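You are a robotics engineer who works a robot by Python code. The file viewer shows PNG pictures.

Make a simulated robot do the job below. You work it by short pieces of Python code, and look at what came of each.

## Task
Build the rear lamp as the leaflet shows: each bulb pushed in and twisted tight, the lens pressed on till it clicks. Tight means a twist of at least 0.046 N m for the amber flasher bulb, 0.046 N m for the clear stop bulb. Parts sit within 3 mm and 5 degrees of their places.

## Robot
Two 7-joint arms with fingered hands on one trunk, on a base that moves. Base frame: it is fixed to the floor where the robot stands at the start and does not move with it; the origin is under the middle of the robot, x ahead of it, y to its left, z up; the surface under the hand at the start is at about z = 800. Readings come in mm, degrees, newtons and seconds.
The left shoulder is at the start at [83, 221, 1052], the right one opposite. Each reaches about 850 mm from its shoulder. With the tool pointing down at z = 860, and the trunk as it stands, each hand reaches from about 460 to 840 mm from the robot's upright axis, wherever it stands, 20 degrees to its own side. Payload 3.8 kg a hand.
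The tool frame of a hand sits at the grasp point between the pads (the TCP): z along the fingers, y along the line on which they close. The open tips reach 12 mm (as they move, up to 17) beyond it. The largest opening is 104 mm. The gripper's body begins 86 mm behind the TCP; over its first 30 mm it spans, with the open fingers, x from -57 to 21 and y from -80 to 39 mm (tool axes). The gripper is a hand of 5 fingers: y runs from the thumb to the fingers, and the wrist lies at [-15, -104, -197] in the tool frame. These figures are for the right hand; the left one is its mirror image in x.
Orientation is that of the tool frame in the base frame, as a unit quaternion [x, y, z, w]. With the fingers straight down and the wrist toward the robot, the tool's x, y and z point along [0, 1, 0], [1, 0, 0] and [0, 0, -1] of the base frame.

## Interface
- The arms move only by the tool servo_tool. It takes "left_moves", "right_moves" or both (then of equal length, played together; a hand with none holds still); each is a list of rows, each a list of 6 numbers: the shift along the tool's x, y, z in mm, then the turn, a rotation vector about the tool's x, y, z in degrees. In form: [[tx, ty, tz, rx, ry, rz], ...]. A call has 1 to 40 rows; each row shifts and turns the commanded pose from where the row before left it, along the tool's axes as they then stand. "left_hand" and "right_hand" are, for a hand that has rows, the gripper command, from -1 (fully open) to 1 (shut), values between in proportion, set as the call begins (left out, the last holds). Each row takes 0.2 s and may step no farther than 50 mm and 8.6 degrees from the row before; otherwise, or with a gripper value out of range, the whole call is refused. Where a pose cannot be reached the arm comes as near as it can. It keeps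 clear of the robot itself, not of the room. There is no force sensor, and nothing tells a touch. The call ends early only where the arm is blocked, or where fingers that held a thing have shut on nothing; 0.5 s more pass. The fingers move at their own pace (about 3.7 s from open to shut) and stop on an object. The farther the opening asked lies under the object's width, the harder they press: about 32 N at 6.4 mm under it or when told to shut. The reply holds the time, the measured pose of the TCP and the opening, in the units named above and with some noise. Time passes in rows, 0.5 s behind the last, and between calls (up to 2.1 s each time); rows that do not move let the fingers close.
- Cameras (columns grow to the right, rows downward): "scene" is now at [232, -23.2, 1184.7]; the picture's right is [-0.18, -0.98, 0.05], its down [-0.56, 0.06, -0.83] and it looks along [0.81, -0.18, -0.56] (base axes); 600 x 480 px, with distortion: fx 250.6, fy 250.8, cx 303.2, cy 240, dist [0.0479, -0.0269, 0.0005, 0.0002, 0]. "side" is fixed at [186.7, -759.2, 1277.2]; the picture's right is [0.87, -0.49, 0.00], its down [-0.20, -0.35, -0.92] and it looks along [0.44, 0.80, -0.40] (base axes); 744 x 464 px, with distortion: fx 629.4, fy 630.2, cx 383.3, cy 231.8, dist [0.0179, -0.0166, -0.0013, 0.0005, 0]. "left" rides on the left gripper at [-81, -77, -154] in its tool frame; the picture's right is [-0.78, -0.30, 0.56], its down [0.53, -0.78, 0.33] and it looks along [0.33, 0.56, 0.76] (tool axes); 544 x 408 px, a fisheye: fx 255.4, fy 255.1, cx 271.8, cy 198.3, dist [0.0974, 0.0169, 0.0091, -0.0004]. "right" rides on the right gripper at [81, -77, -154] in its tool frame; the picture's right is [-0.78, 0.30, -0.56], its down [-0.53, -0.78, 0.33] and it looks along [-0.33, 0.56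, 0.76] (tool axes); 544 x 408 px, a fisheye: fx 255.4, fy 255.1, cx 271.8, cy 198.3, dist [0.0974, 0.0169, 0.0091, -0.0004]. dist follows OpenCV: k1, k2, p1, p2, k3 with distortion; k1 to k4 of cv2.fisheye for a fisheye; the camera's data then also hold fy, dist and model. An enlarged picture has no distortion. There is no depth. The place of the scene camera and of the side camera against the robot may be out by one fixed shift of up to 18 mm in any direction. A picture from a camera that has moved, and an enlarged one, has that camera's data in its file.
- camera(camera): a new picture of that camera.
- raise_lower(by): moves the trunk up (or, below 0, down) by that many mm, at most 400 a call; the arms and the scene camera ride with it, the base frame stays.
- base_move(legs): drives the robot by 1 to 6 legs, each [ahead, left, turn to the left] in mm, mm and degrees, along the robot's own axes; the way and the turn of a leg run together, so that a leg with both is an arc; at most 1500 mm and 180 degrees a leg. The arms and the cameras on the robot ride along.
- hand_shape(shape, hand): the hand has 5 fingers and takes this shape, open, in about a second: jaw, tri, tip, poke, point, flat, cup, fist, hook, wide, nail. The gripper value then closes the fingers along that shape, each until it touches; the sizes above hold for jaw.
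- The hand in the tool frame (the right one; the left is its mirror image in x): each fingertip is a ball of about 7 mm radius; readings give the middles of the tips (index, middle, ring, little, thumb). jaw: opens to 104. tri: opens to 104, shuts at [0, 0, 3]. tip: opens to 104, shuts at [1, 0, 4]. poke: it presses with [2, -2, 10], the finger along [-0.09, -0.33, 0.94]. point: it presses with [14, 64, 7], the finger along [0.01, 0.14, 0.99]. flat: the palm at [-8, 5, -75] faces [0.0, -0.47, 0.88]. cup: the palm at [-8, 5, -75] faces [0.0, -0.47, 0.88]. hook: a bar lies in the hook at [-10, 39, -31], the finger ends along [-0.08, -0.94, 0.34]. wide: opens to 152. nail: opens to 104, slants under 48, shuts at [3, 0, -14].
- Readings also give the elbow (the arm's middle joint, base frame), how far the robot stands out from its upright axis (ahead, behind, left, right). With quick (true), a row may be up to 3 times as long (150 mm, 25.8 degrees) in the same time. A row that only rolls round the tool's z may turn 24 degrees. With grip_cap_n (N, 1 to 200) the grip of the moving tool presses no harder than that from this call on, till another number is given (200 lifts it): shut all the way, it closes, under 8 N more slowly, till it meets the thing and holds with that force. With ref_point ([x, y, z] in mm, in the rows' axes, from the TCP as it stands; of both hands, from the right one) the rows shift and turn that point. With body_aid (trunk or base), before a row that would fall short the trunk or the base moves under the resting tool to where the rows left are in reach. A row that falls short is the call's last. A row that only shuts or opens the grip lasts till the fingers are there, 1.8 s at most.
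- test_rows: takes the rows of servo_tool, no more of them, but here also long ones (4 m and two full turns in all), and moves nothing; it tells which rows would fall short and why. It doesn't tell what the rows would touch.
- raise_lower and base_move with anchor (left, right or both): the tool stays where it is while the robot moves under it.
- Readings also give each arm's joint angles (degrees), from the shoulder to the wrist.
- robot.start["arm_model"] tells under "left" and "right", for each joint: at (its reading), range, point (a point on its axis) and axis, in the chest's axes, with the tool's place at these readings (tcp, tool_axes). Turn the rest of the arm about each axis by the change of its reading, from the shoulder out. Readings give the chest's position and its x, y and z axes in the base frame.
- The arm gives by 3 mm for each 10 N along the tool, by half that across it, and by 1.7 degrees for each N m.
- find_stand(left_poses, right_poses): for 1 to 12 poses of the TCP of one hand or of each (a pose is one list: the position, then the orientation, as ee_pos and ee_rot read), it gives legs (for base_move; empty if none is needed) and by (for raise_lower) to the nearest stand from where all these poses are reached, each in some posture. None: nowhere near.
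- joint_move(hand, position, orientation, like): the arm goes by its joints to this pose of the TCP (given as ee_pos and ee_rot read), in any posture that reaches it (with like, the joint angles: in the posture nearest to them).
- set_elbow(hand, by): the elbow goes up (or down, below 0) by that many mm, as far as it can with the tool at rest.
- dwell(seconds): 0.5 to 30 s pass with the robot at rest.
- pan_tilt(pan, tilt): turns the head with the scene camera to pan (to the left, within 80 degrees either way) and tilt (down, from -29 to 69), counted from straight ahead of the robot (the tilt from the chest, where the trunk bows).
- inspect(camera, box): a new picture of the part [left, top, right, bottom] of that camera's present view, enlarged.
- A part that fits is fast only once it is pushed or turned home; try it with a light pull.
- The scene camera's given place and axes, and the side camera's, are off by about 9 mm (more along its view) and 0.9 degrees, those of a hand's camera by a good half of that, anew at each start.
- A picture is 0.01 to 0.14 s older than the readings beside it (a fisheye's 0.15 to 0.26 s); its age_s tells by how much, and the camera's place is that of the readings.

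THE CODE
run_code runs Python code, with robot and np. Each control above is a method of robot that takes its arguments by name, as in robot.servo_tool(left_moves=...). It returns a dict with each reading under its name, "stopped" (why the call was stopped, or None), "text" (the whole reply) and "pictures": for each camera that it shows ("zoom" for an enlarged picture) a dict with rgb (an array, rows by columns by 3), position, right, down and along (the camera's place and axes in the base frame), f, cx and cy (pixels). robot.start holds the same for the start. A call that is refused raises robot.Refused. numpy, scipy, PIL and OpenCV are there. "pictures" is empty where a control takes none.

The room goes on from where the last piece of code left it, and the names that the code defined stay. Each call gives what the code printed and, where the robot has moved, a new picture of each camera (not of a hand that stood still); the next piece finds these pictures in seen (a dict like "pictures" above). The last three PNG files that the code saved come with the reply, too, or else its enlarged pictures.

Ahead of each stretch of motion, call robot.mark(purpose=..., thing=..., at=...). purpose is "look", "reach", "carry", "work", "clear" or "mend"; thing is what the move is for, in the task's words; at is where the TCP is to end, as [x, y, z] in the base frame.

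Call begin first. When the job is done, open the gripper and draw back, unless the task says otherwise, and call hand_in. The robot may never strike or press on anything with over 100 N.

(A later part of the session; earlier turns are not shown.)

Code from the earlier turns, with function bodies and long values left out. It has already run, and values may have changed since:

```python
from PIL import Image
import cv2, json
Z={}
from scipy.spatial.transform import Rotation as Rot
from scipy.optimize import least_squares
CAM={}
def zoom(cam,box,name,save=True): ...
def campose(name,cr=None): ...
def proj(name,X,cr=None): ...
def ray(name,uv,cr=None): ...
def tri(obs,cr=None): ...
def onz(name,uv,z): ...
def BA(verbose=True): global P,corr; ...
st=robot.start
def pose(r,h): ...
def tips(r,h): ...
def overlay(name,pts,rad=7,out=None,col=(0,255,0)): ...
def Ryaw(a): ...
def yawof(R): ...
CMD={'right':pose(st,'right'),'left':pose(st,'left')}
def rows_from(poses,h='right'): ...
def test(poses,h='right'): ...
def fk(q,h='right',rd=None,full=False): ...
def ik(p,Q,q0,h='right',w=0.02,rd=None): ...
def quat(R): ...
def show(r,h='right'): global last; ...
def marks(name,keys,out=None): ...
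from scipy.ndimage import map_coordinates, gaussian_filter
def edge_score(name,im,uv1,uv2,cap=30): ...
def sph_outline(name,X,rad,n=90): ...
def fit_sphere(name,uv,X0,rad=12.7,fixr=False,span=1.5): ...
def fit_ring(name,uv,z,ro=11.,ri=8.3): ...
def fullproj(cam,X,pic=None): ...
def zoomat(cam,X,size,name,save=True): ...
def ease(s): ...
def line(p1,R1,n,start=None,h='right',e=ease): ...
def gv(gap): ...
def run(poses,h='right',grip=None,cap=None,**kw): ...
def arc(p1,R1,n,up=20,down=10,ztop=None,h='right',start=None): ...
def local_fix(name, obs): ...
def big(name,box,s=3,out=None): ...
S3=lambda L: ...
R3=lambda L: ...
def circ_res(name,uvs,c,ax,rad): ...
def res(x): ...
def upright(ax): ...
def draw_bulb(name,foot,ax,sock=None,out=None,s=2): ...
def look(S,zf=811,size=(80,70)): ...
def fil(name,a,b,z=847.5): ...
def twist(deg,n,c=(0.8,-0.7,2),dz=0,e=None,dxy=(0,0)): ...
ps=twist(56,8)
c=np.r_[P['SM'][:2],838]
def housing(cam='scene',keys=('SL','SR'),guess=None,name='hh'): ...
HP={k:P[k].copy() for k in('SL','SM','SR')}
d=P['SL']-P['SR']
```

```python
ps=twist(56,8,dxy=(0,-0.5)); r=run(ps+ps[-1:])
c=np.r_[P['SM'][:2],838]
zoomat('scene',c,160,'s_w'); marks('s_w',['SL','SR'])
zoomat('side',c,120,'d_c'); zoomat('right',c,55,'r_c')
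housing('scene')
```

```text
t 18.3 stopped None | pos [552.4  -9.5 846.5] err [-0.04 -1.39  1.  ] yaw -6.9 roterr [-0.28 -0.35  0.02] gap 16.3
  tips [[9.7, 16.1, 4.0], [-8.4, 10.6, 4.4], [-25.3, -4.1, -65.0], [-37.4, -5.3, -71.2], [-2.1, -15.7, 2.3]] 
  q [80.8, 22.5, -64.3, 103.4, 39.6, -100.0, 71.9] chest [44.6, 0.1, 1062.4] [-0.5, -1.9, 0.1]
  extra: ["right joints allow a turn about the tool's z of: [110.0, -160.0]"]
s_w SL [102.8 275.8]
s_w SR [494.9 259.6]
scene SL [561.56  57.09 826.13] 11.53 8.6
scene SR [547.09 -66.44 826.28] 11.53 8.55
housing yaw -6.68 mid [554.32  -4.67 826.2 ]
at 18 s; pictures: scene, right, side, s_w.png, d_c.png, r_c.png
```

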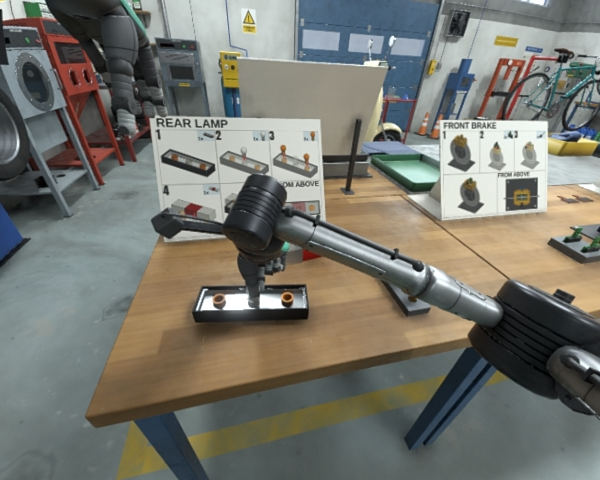

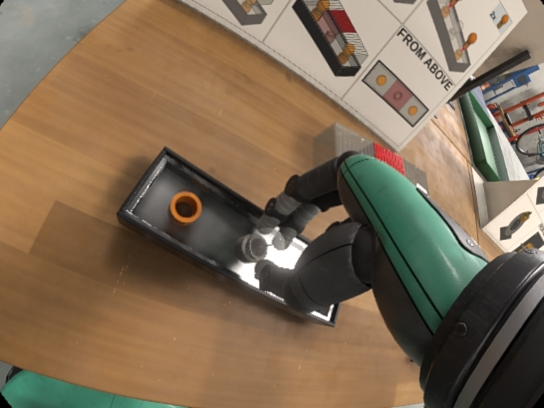

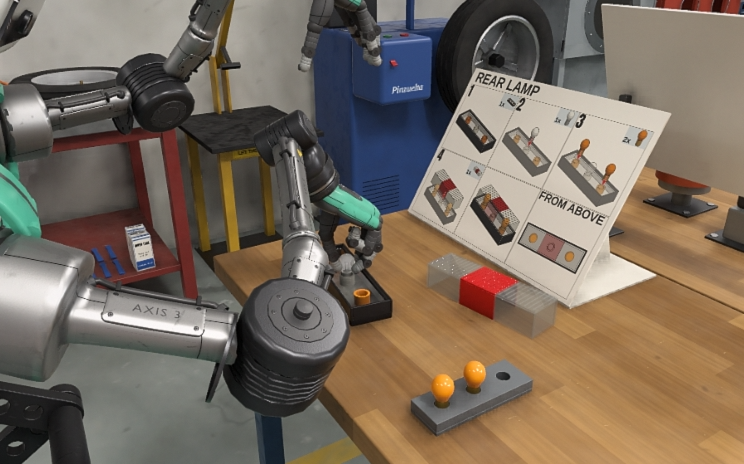

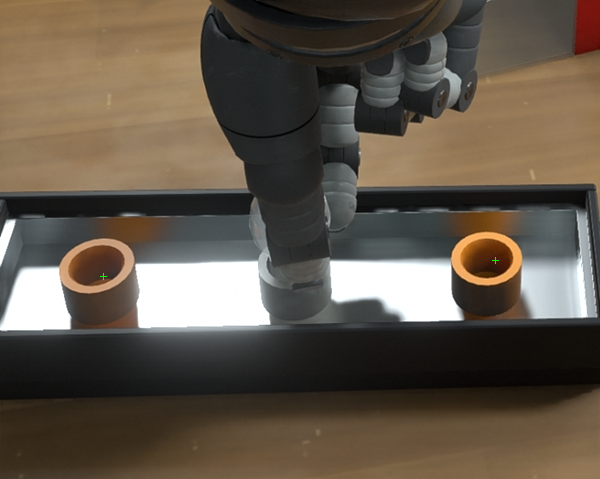

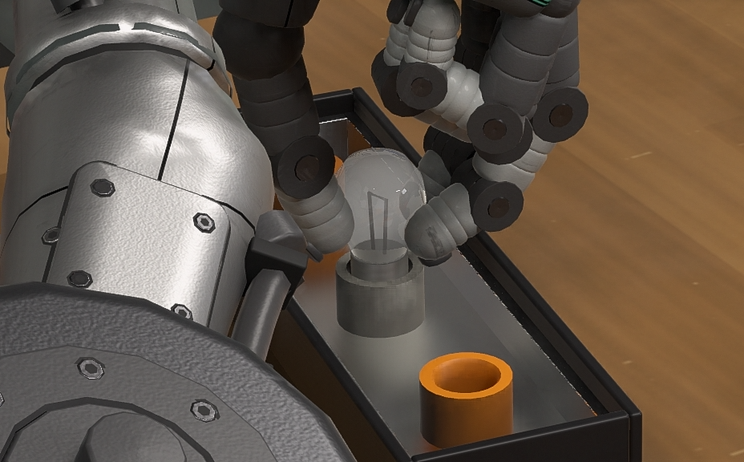

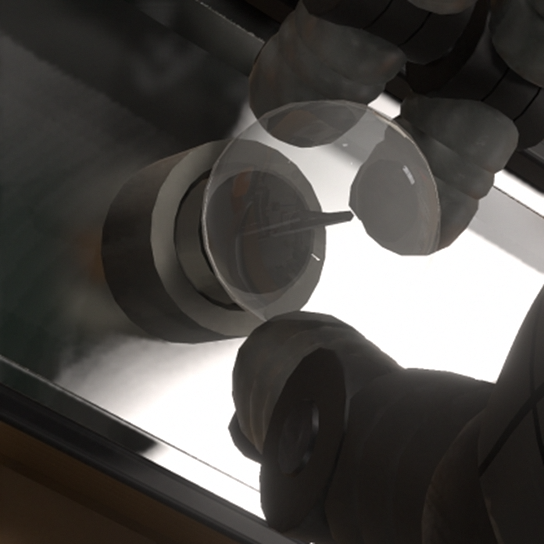

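```python
big('r_c',(190,150,380,290),5)
big('d_c',(320,130,440,300),5)
zoomat('right',np.array([561.5,57,822]),45,'r_s')
housing('right',keys=('SL',),guess={'SL':np.array([561.5,57,826.2])}); housing('side',keys=('SR',))
g1=fit_sphere('d_c',(381,193),P['SM']+[0,0,20],12.5,True); g2=fit_sphere('r_c',(325,214),P['SM']+[0,0,20],12.5,True)
print(g1,g2,tri({'d_c':g1[0],'r_c':g2[0]}))
def z_on_axis(name,uv,xy):
    C,d=ray(name,uv); t=((np.array(xy)-C[:2])@d[:2])/(d[:2]@d[:2]); return C+d*t
print(z_on_axis('d_c',g1[0],(554.5,-4.8)))
```

```text
right SL [563.85  54.39 826.2 ] 11.57 8.69
side SR [547.28 -66.71 826.28] 11.52 8.62
((np.float64(376.9), np.float64(195.4)), 12.5, np.float64(1.6954468379431789)) ((np.float64(323.6), np.float64(214.1)), 12.5, np.float64(1.0911633353319174)) [554.54  -6.34 847.83]
[554.41  -4.76 846.69]
at 18 s; pictures: r_c_big.png, d_c_big.png, r_s.png
```

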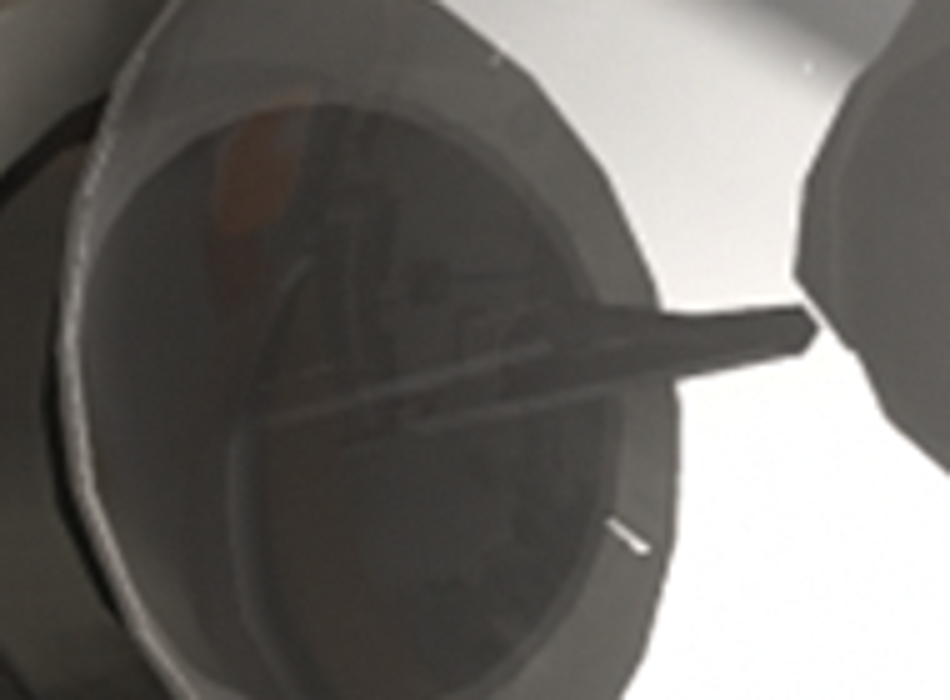

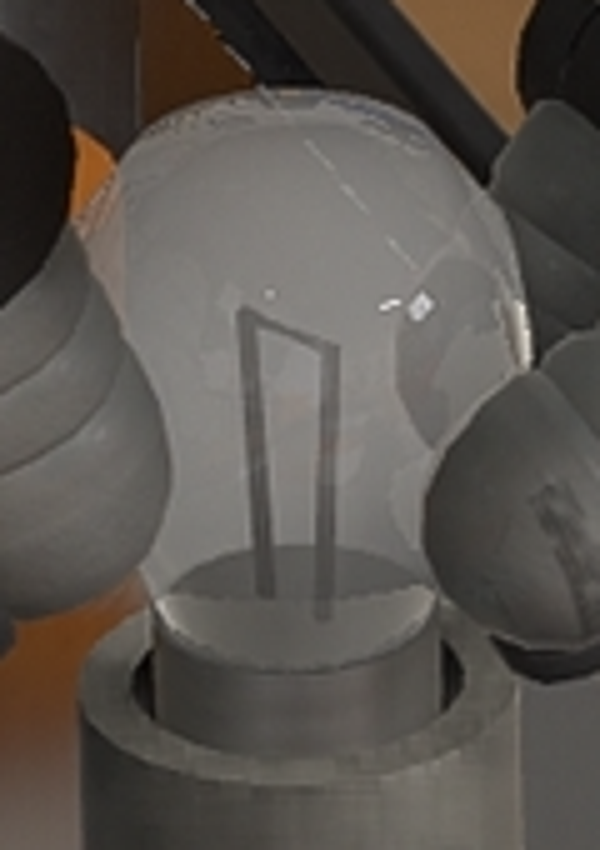

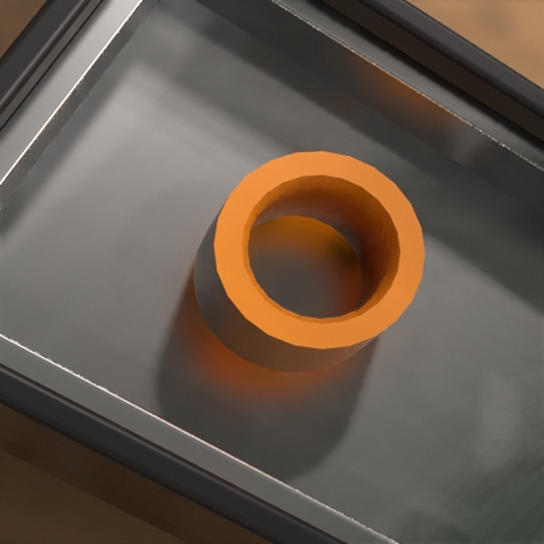

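```python
fil('r_c',(351,215.4),(298,214)); fil('d_c',(386.2,199.2),(369,192),846.7)
Z['d_prev']=Z['d_c'];CAM['d_prev']='side'
p0,Ra=CMD['right']; ps=line(p0+[0,0,4],Ra,3); r=run(ps)
c=np.r_[P['SM'][:2],838]
zoomat('side',c,120,'d_c'); zoomat('right',c,55,'r_c')
g1=fit_sphere('d_c',(377,193),P['SM']+[0,0,20],12.5,True); print(g1,z_on_axis('d_c',g1[0],(554.5,-4.8)))
o=fit_ring('d_c',(466,373),826.2,11.55,8.55);o0=fit_ring('d_prev',(466,375),826.2,11.55,8.55);print(o,o0)
def pair(a,b,box,s=3,out='pair'):
    ims=[np.array(Image.fromarray(Z[n]['rgb']).crop(box)) for n in(a,b)]
    Image.fromarray(cv2.resize(np.hstack(ims),None,fx=s,fy=s,interpolation=cv2.INTER_CUBIC)).save(out+'.png')
pair('d_prev','d_c',(310,130,530,460),2.5)
```

```text
filament -70.6 6.6 [555.55  -7.02 847.5 ]
filament -71.0 6.2 [554.5   -4.96 846.7 ]
t 19.3 stopped None | pos [551.9  -7.1 848.9] err [-0.54  1.01 -0.6 ] yaw -6.9 roterr [-0.43 -0.18  0.04] gap 17.1
  tips [[9.9, 15.8, 4.9], [-10.0, 9.6, 3.2], [-25.3, -4.1, -65.0], [-37.4, -5.3, -71.2], [2.2, -15.6, 2.0]] 
  q [81.1, 22.2, -64.2, 103.2, 39.8, -100.3, 71.8] chest [44.9, 0.0, 1062.4] [-0.5, -1.9, 0.1]
  extra: ["right joints allow a turn about the tool's z of: [110.0, -160.0]"]
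((np.float64(374.9), np.float64(184.5)), 12.5, np.float64(1.5242517854961524)) [554.02  -4.57 849.86]
((np.float64(434.3), np.float64(366.0)), np.float64(10.430870180293223), np.float64(7.468964289254278)) ((np.float64(465.6), np.float64(374.9)), np.float64(11.511977786583229), np.float64(8.582694007488834))
at 19 s; pictures: scene, side, d_c.png, r_c.png, pair.png
```

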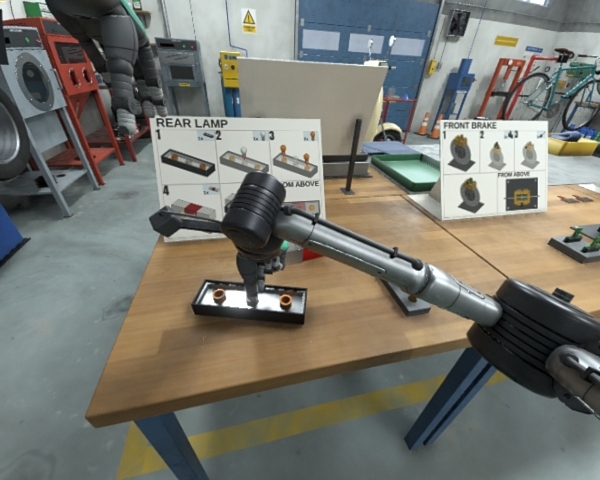

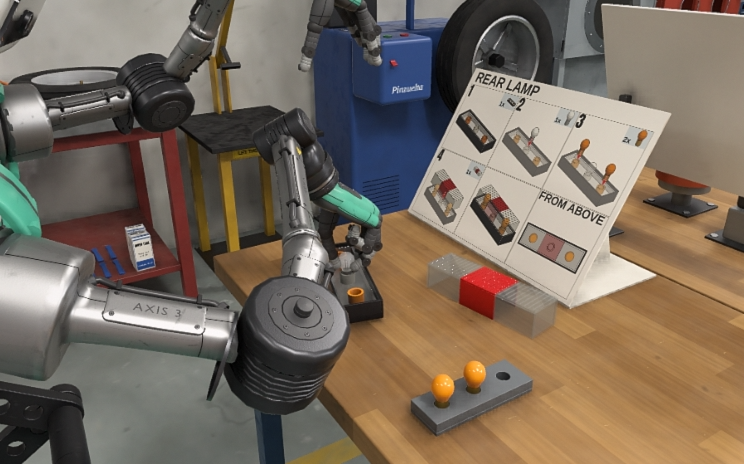

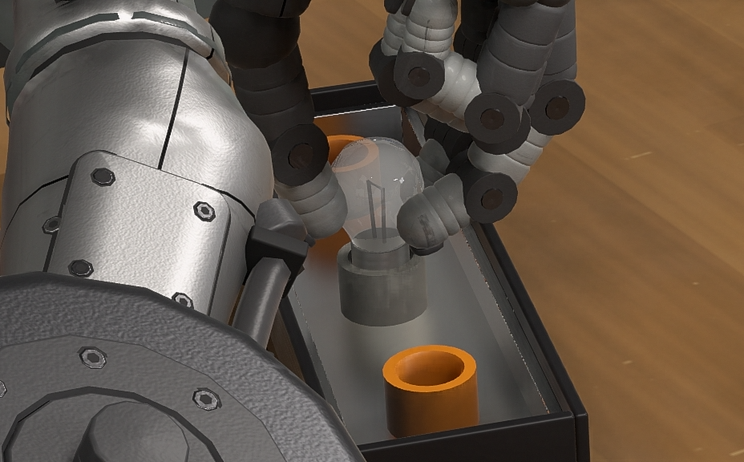

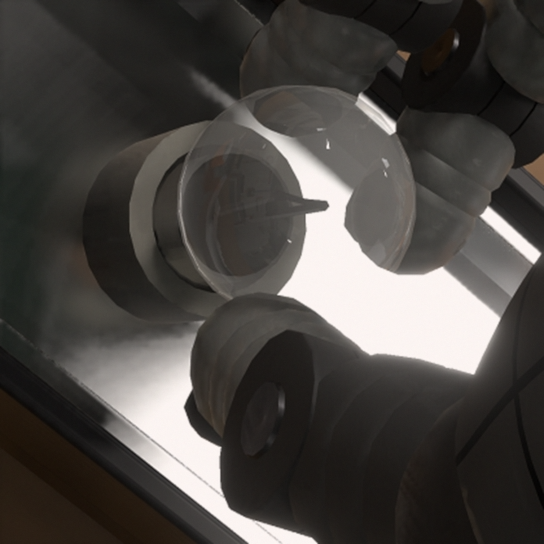

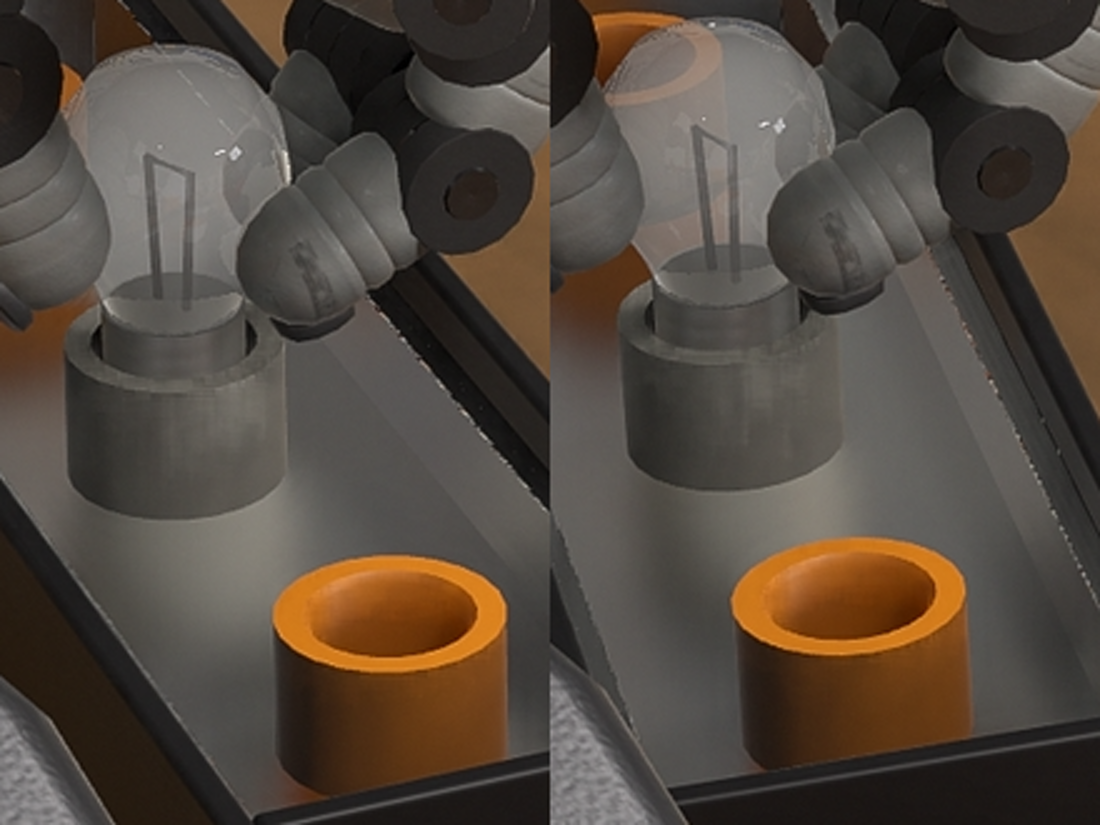

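```python
zoomat('scene',np.array([553,-4,825]),200,'s_w'); zoomat('side',np.array([553,-4,825]),150,'d_w'); zoomat('right',np.array([560,30,825]),170,'r_w')
```

```text
at 19 s; pictures: s_w.png, d_w.png, r_w.png
```

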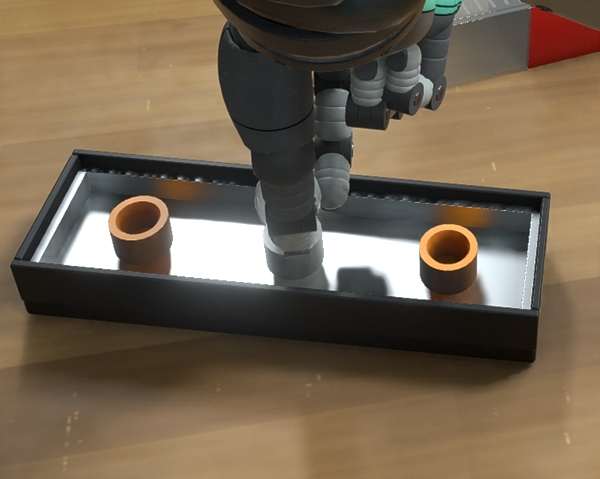

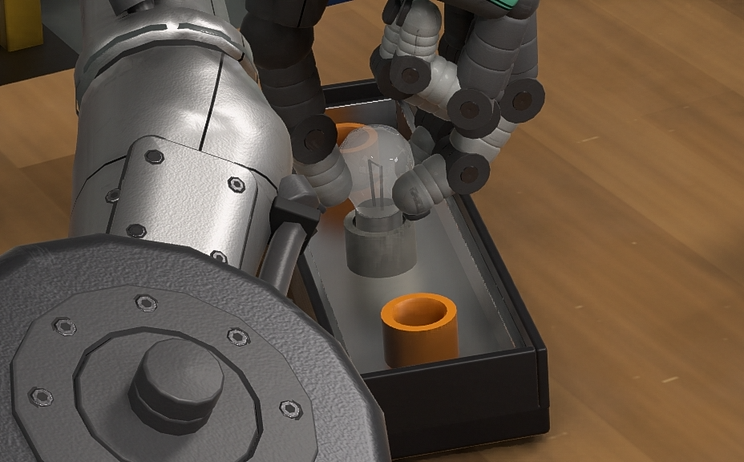

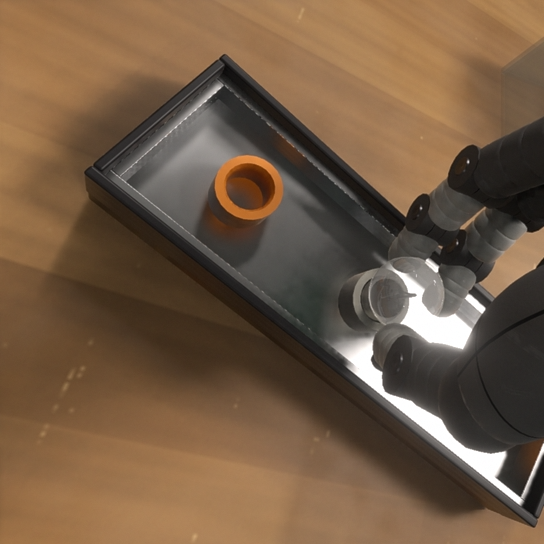

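```python
H0=Rot.from_euler('z',-4.93,degrees=True).as_matrix(); HC=P['SM'].copy()
HM={k:H0.T@(P[k]-HC) for k in('SL','SM','SR','Hfl','Hfr','Hnr','Hnl')}; print(HM)
def hpose(obs,flat=False,x0=None):
    def T(x):
        if flat: x=np.array([x[0],x[1],HC[2],0,0,x[5]])
        return x[:3],Rot.from_euler('xyz',x[3:],degrees=True).as_matrix()
    def res(x):
        t,R=T(x); return np.concatenate([(proj(n,t+R@HM[k])-uv)*(0.2 if CAM[n]=='right' else 1) for n,d in obs.items() for k,uv in d.items()])
    s=least_squares(res,np.r_[HC,0,0,-5] if x0 is None else x0,loss='soft_l1'); print('housing',s.x,'res',s.fun); return T(s.x)
t,R=hpose({'s_w':{'SL':(138,216),'SR':(448,245),'Hfl':(75,149),'Hfr':(551,193),'Hnr':(540,311),'Hnl':(10,262)},'d_w':{'SR':(418.5,312),'Hfr':(547,347)},'r_w':{'SL':(249,187),'Hfl':(223,53),'Hnl':(84,172)}})
for k in('Hfl','Hfr','Hnr','Hnl'): print(k,t+R@np.r_[HM[k][:2],799.7-HC[2]])
```

```text
{'SL': array([-0.01, 62.22, -0.08]), 'SM': array([0., 0., 0.]), 'SR': array([ -0.  , -62.17,   0.07]), 'Hfl': array([30.19, 99.96,  2.58]), 'Hfr': array([  30.73, -100.39,    2.6 ]), 'Hnr': array([ -30.1 , -100.26,    3.49]), 'Hnl': array([-30.22,  99.44,   3.01])}
housing [556.08  -2.36 828.39  -0.37  -1.71 -15.45] res [ 0.23 -0.    0.11 -0.01 -0.19 -0.03  0.05 -1.33 -1.31  0.64  1.77 -0.3   0.   -2.3   0.03  1.43 -1.33  0.68 -2.23  0.87 -1.48  1.58]
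Hfl [612.52  85.57 802.15]
Hfr [ 559.66 -107.67  803.46]
Hnr [501.08 -91.36 801.65]
Hnl [554.18 101.15 800.35]
at 19 s; pictures: none, as the robot has not moved
```

```python
ps=twist(-10.5,3,c=(2.5,1.5,0),dxy=(-3,-3.3))
ps+=line(ps[-1][0]+[0,0,-2.9],ps[-1][1],2,start=ps[-1])
robot.mark(purpose='mend',thing='lamp housing',at=ps[-1][0].tolist())
r=run(ps)
robot.mark(purpose='clear',thing='clear stop bulb',at=(ps[-1][0]+[0,0,35]).tolist())
r=run([CMD['right']]*2,grip=gv(44))
h=housing('scene'); housing('side',keys=('SR',))
c=np.r_[P['SM'][:2],838]
zoomat('scene',c,160,'s_w'); marks('s_w',['SL','SR'])
zoomat('side',c,90,'d_c'); zoomat('right',c,80,'r_c')
```

```text
t 20.8 stopped None | pos [549.3 -11.4 846. ] err [-0.59  0.3  -0.6 ] yaw 3.6 roterr [-0.15 -0.3  -0.01] gap 15.5
  tips [[9.9, 15.8, 4.9], [-10.0, 9.6, 3.2], [-25.3, -4.1, -65.0], [-37.4, -5.3, -71.2], [1.1, -16.0, 2.6]] 
  q [80.8, 25.9, -64.0, 105.4, 43.6, -94.1, 62.5] chest [44.7, -0.1, 1062.4] [-0.5, -1.9, 0.1]
  extra: ["right joints allow a turn about the tool's z of: [130.0, -150.0]"]
t 22.7 stopped None | pos [549.2 -11.3 845.7] err [-0.69  0.4  -0.9 ] yaw 3.5 roterr [-0.08 -0.06 -0.09] gap 43.5
  tips [[9.4, 29.0, 4.0], [-8.7, 29.4, 3.0], [-25.3, -7.4, -56.2], [-36.4, -7.3, -61.2], [0.5, -29.3, 3.0]] 
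  q [80.8, 26.0, -64.0, 105.4, 43.7, -94.1, 62.6] chest [44.7, 0.0, 1062.4] [-0.5, -1.9, 0.1]
  extra: ["right joints allow a turn about the tool's z of: [130.0, -150.0]"]
scene SL [553.29  56.19 826.13] 11.52 8.59
scene SR [549.08 -68.11 826.28] 11.53 8.55
housing yaw -1.94 mid [551.19  -5.96 826.2 ]
side SR [549.36 -68.36 826.28] 11.52 8.59
s_w SL [102.6 275.6]
s_w SR [494.9 259.4]
at 23 s; pictures: scene, right, side, s_w.png, d_c.png, r_c.png
```

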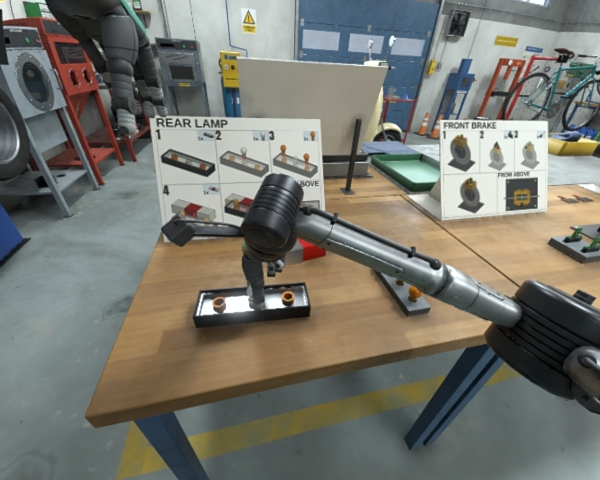

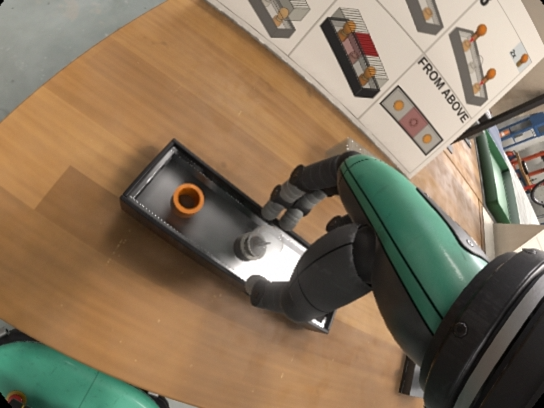

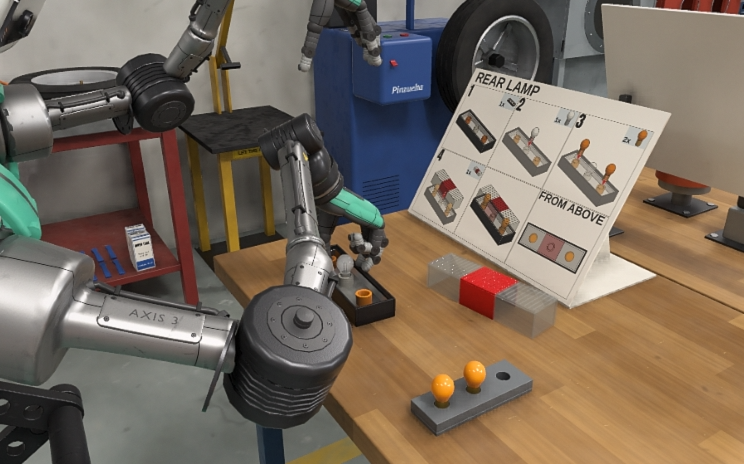

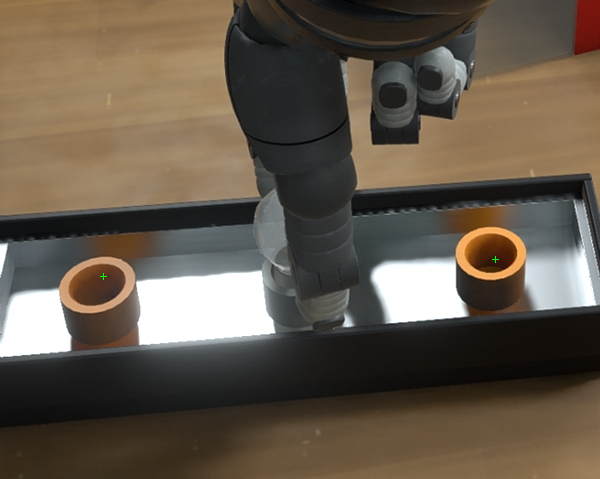

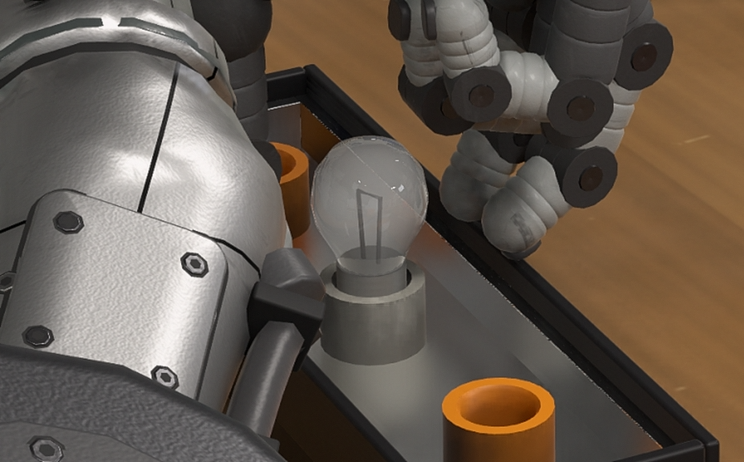

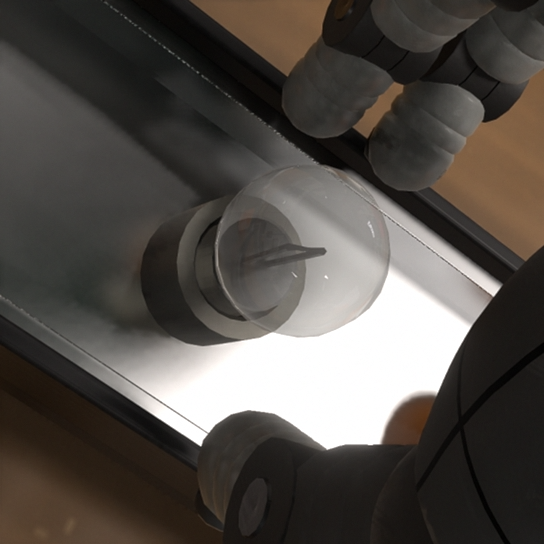

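```python
fil('r_c',(324,251),(288,247)); fil('d_c',(380.5,197.5),(359,190.5),846.7)
HP={'SL':np.array([553.55,56.1,826.2]),'SR':np.array([549.35,-68.25,826.2])}; HP['SM']=(HP['SL']+HP['SR'])/2
g=np.r_[P['B1'][:2]+[0.7,1.3],843.8]
ps=arc(g,Ryaw(85),24,up=24,down=26,ztop=895)
print(np.abs(np.array(rows_from(ps))).max(0)); t=test(ps)
assert 'every row is in reach' in t['text']
robot.mark(purpose='reach',thing='amber flasher bulb',at=g.tolist())
r=run(ps)
zoomat('scene',P['B1'],80,'s_g');overlay('s_g',tips(r,'right')[[0,1,4]])
zoomat('side',P['B1'],80,'d_g');overlay('d_g',tips(r,'right')[[0,1,4]])
zoomat('right',P['B1'],80,'r_g')
o=fit_sphere('r_g',proj('r_g',P['B1']),P['B1'],span=2.4); b=onz('r_g',o[0],P['B1'][2]); p,R=pose(r,'right'); print(o,b,'in tool',R.T@(b-p))
```

```text
filament -64.0 6.0 [551.82  -6.99 847.5 ]
filament -64.3 5.8 [551.5   -6.51 846.7 ]
[24.47 21.94  9.84  0.3   0.51  7.62]
every row is in reach
right fingertips at the last pose, as now bent (base frame): [[557.0, -276.0, 841.0], [575.0, -278.0, 842.0], [588.0, -315.0, 901.0], [600.0, -317.0, 907.0], [561.0, -335.0, 842.0]]
t 27.8 stopped None | pos [ 564.3 -304.9  844.2] err [0.47 1.25 0.4 ] yaw 84.8 roterr [ 0.36  0.33 -0.16] gap 43.5
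  tips [[9.4, 29.0, 4.0], [-8.7, 29.4, 3.0], [-25.3, -7.4, -56.2], [-36.4, -7.3, -61.2], [0.5, -29.3, 3.0]] 
  q [72.1, 54.7, -42.0, 76.6, 102.5, -92.1, -68.4] chest [44.7, -0.1, 1062.3] [-0.5, -1.9, 0.1]
  extra: ["right joints allow a turn about the tool's z of: [230.0, -100.0]"]
((np.float64(288.6), np.float64(253.8)), np.float64(12.341399576821406), np.float64(1.5766093050018575)) [ 565.37 -305.56  839.47] in tool [-1.15 -0.59  4.72]
at 28 s; pictures: scene, right, side, s_g.png, d_g.png, r_g.png
```

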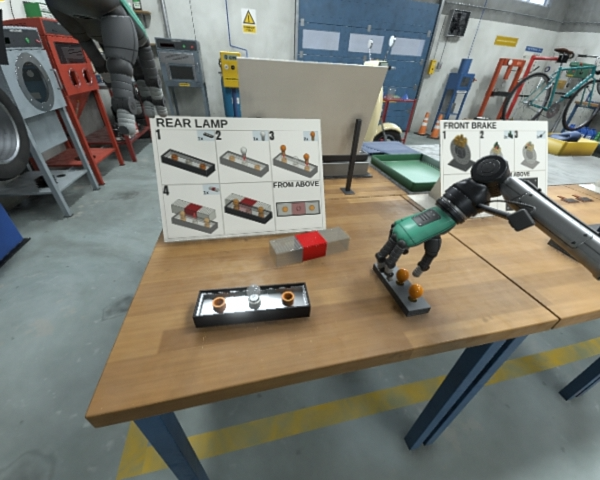

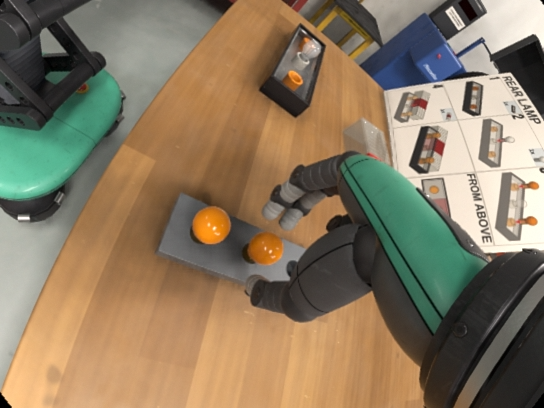

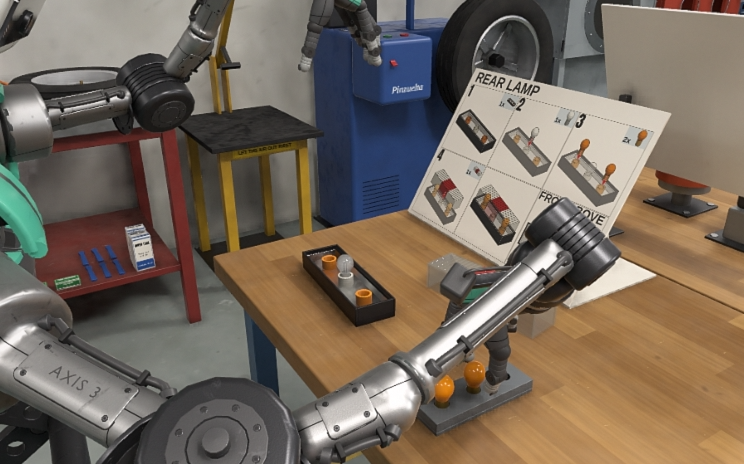

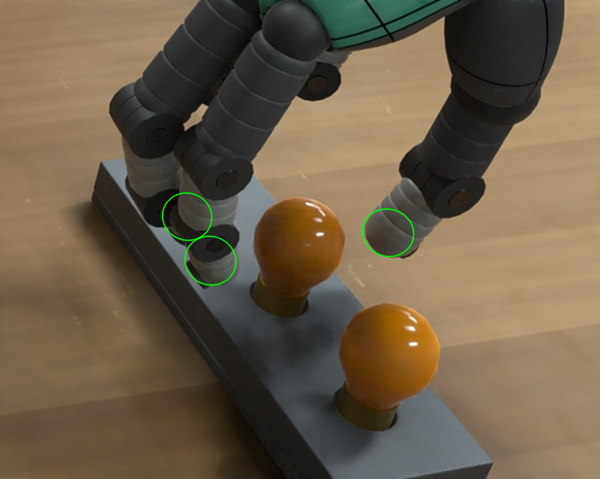

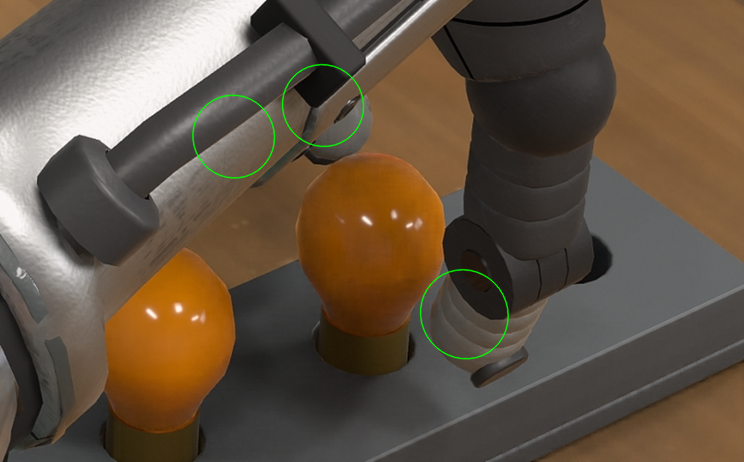

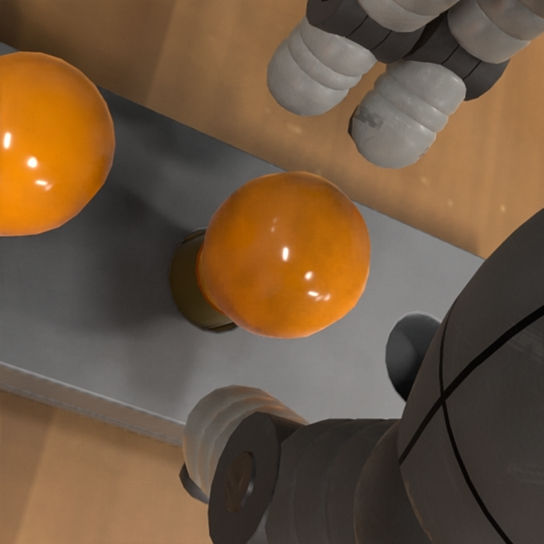

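```python
g=CMD['right'][0]+[0.4,0,0.3]
r=run([(g,Ryaw(85))]*2,grip=1,cap=10)
zoomat('scene',P['B1'],80,'s_g')
zoomat('side',P['B1'],80,'d_g')
zoomat('right',P['B1'],70,'r_g')
```

```text
t 30.1 stopped None | pos [ 564.2 -304.7  844.6] err [-0.03  1.45  0.5 ] yaw 84.8 roterr [ 0.35  0.21 -0.16] gap 17.6
  tips [[8.8, 14.4, 4.0], [-8.9, 13.1, 3.2], [-24.2, -7.1, -62.2], [-35.1, -7.8, -67.1], [0.5, -19.0, 2.8]] 
  q [72.1, 54.7, -42.0, 76.6, 102.5, -92.1, -68.3] chest [44.6, 0.0, 1062.3] [-0.5, -1.9, 0.1]
  extra: ["right joints allow a turn about the tool's z of: [230.0, -100.0]"]
at 30 s; pictures: scene, right, side, s_g.png, d_g.png, r_g.png
```

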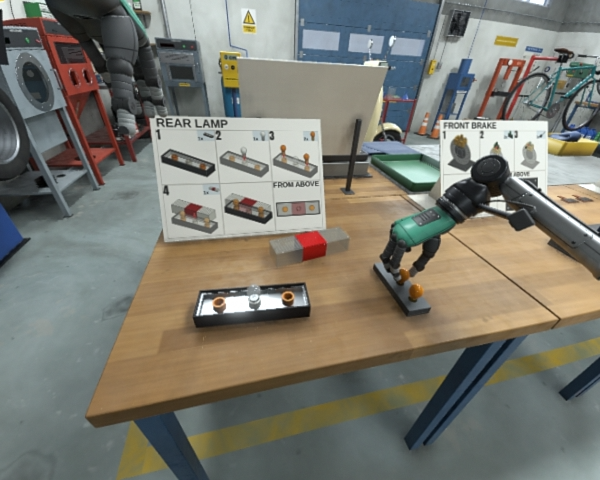

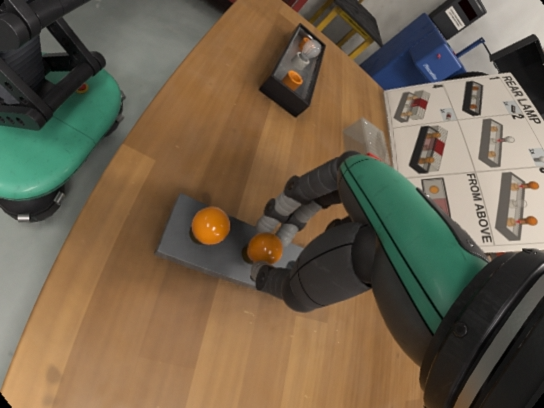

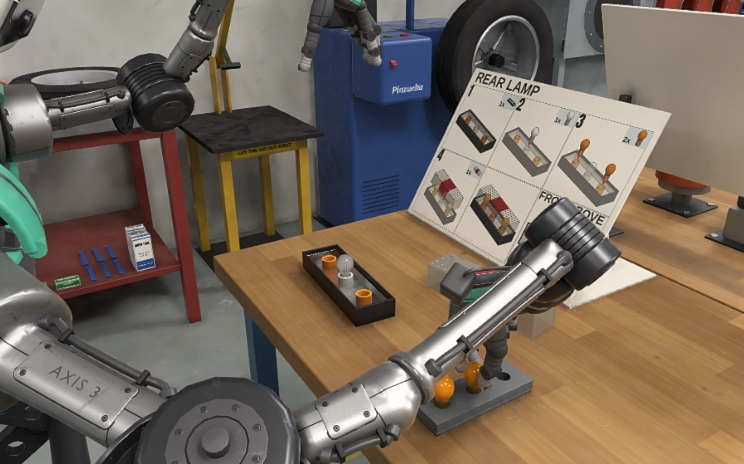

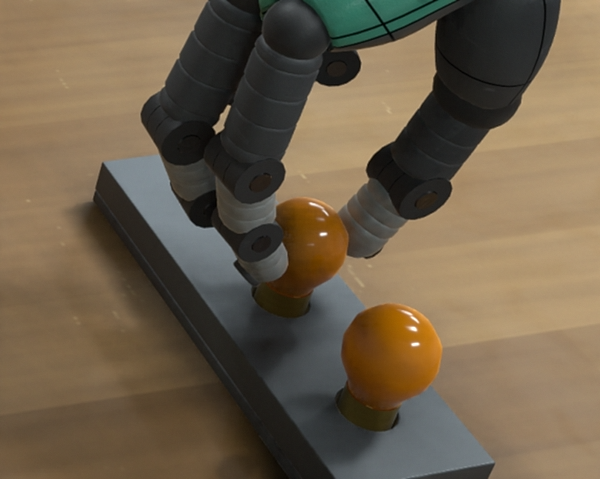

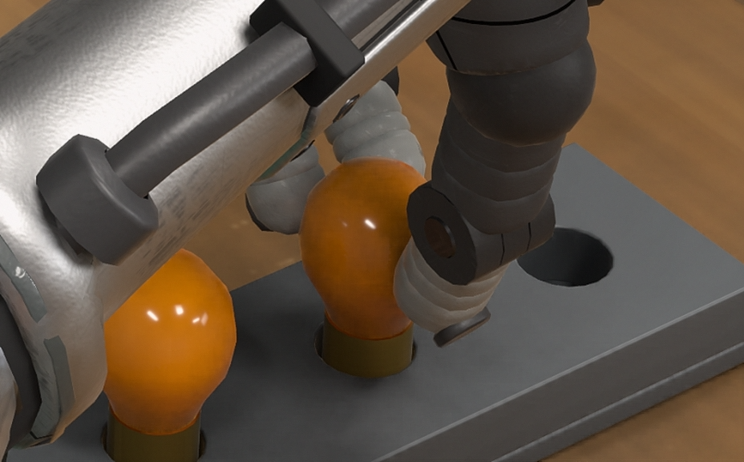

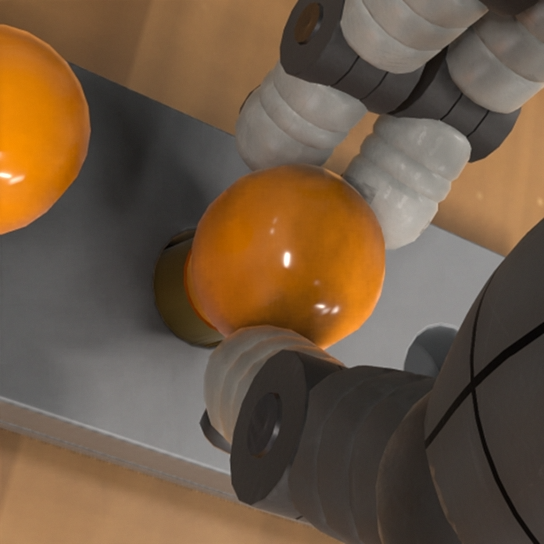

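```python
hov=np.r_[HP['SL'][:2]+[0.8,1.0],872]
ps=arc(hov,Ryaw(105),24,up=18,down=18,ztop=925)
print(np.abs(np.array(rows_from(ps))).max(0)); t=test(ps)
Gc=HP['SM']+[0,0,20.5]
print('clearance foot',min(np.linalg.norm(p-[0,0,38]-Gc) for p,_ in ps)-20,'thumb',min(np.linalg.norm(p+R@[0,-30,-5]-Gc) for p,R in ps)-23)
assert 'every row is in reach' in t['text']
robot.mark(purpose='carry',thing='amber flasher bulb',at=[float(hov[0]),float(hov[1]),849])
r=run(ps+ps[-1:])
c=CMD['right'][0]-[0,0,25]
zoomat('scene',c,80,'s_c',False); zoomat('side',c,90,'d_c'); zoomat('right',c,70,'r_c',False)
big('s_c',(180,100,420,380)); big('r_c',(110,110,490,400))
```

```text
[ 4.56 33.7  12.24  0.    0.    1.86]
every row is in reach
right fingertips at the last pose, as now bent (base frame): [[542.0, 70.0, 869.0], [560.0, 72.0, 870.0], [579.0, 57.0, 935.0], [591.0, 59.0, 941.0], [559.0, 39.0, 870.0]]
clearance foot 16.17290673128271 thumb 23.917728997673372
t 35.5 stopped None | pos [554.7  57.  872.1] err [ 0.35 -0.1   0.1 ] yaw 104.8 roterr [ 0.01 -0.11 -0.18] gap 16.7
  tips [[8.3, 14.3, 3.8], [-8.0, 13.3, 4.4], [-24.3, -4.6, -65.4], [-36.8, -6.0, -71.3], [-0.2, -18.2, 3.0]] 
  q [86.3, 11.3, -56.3, 69.4, 91.2, -87.6, -52.6] chest [45.3, -0.4, 1061.7] [-0.5, -1.9, 0.1]
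  extra: ["right joints allow a turn about the tool's z of: [200.0, -40.0]"]
at 35 s; pictures: scene, right, side, d_c.png, s_c_big.png, r_c_big.png
```

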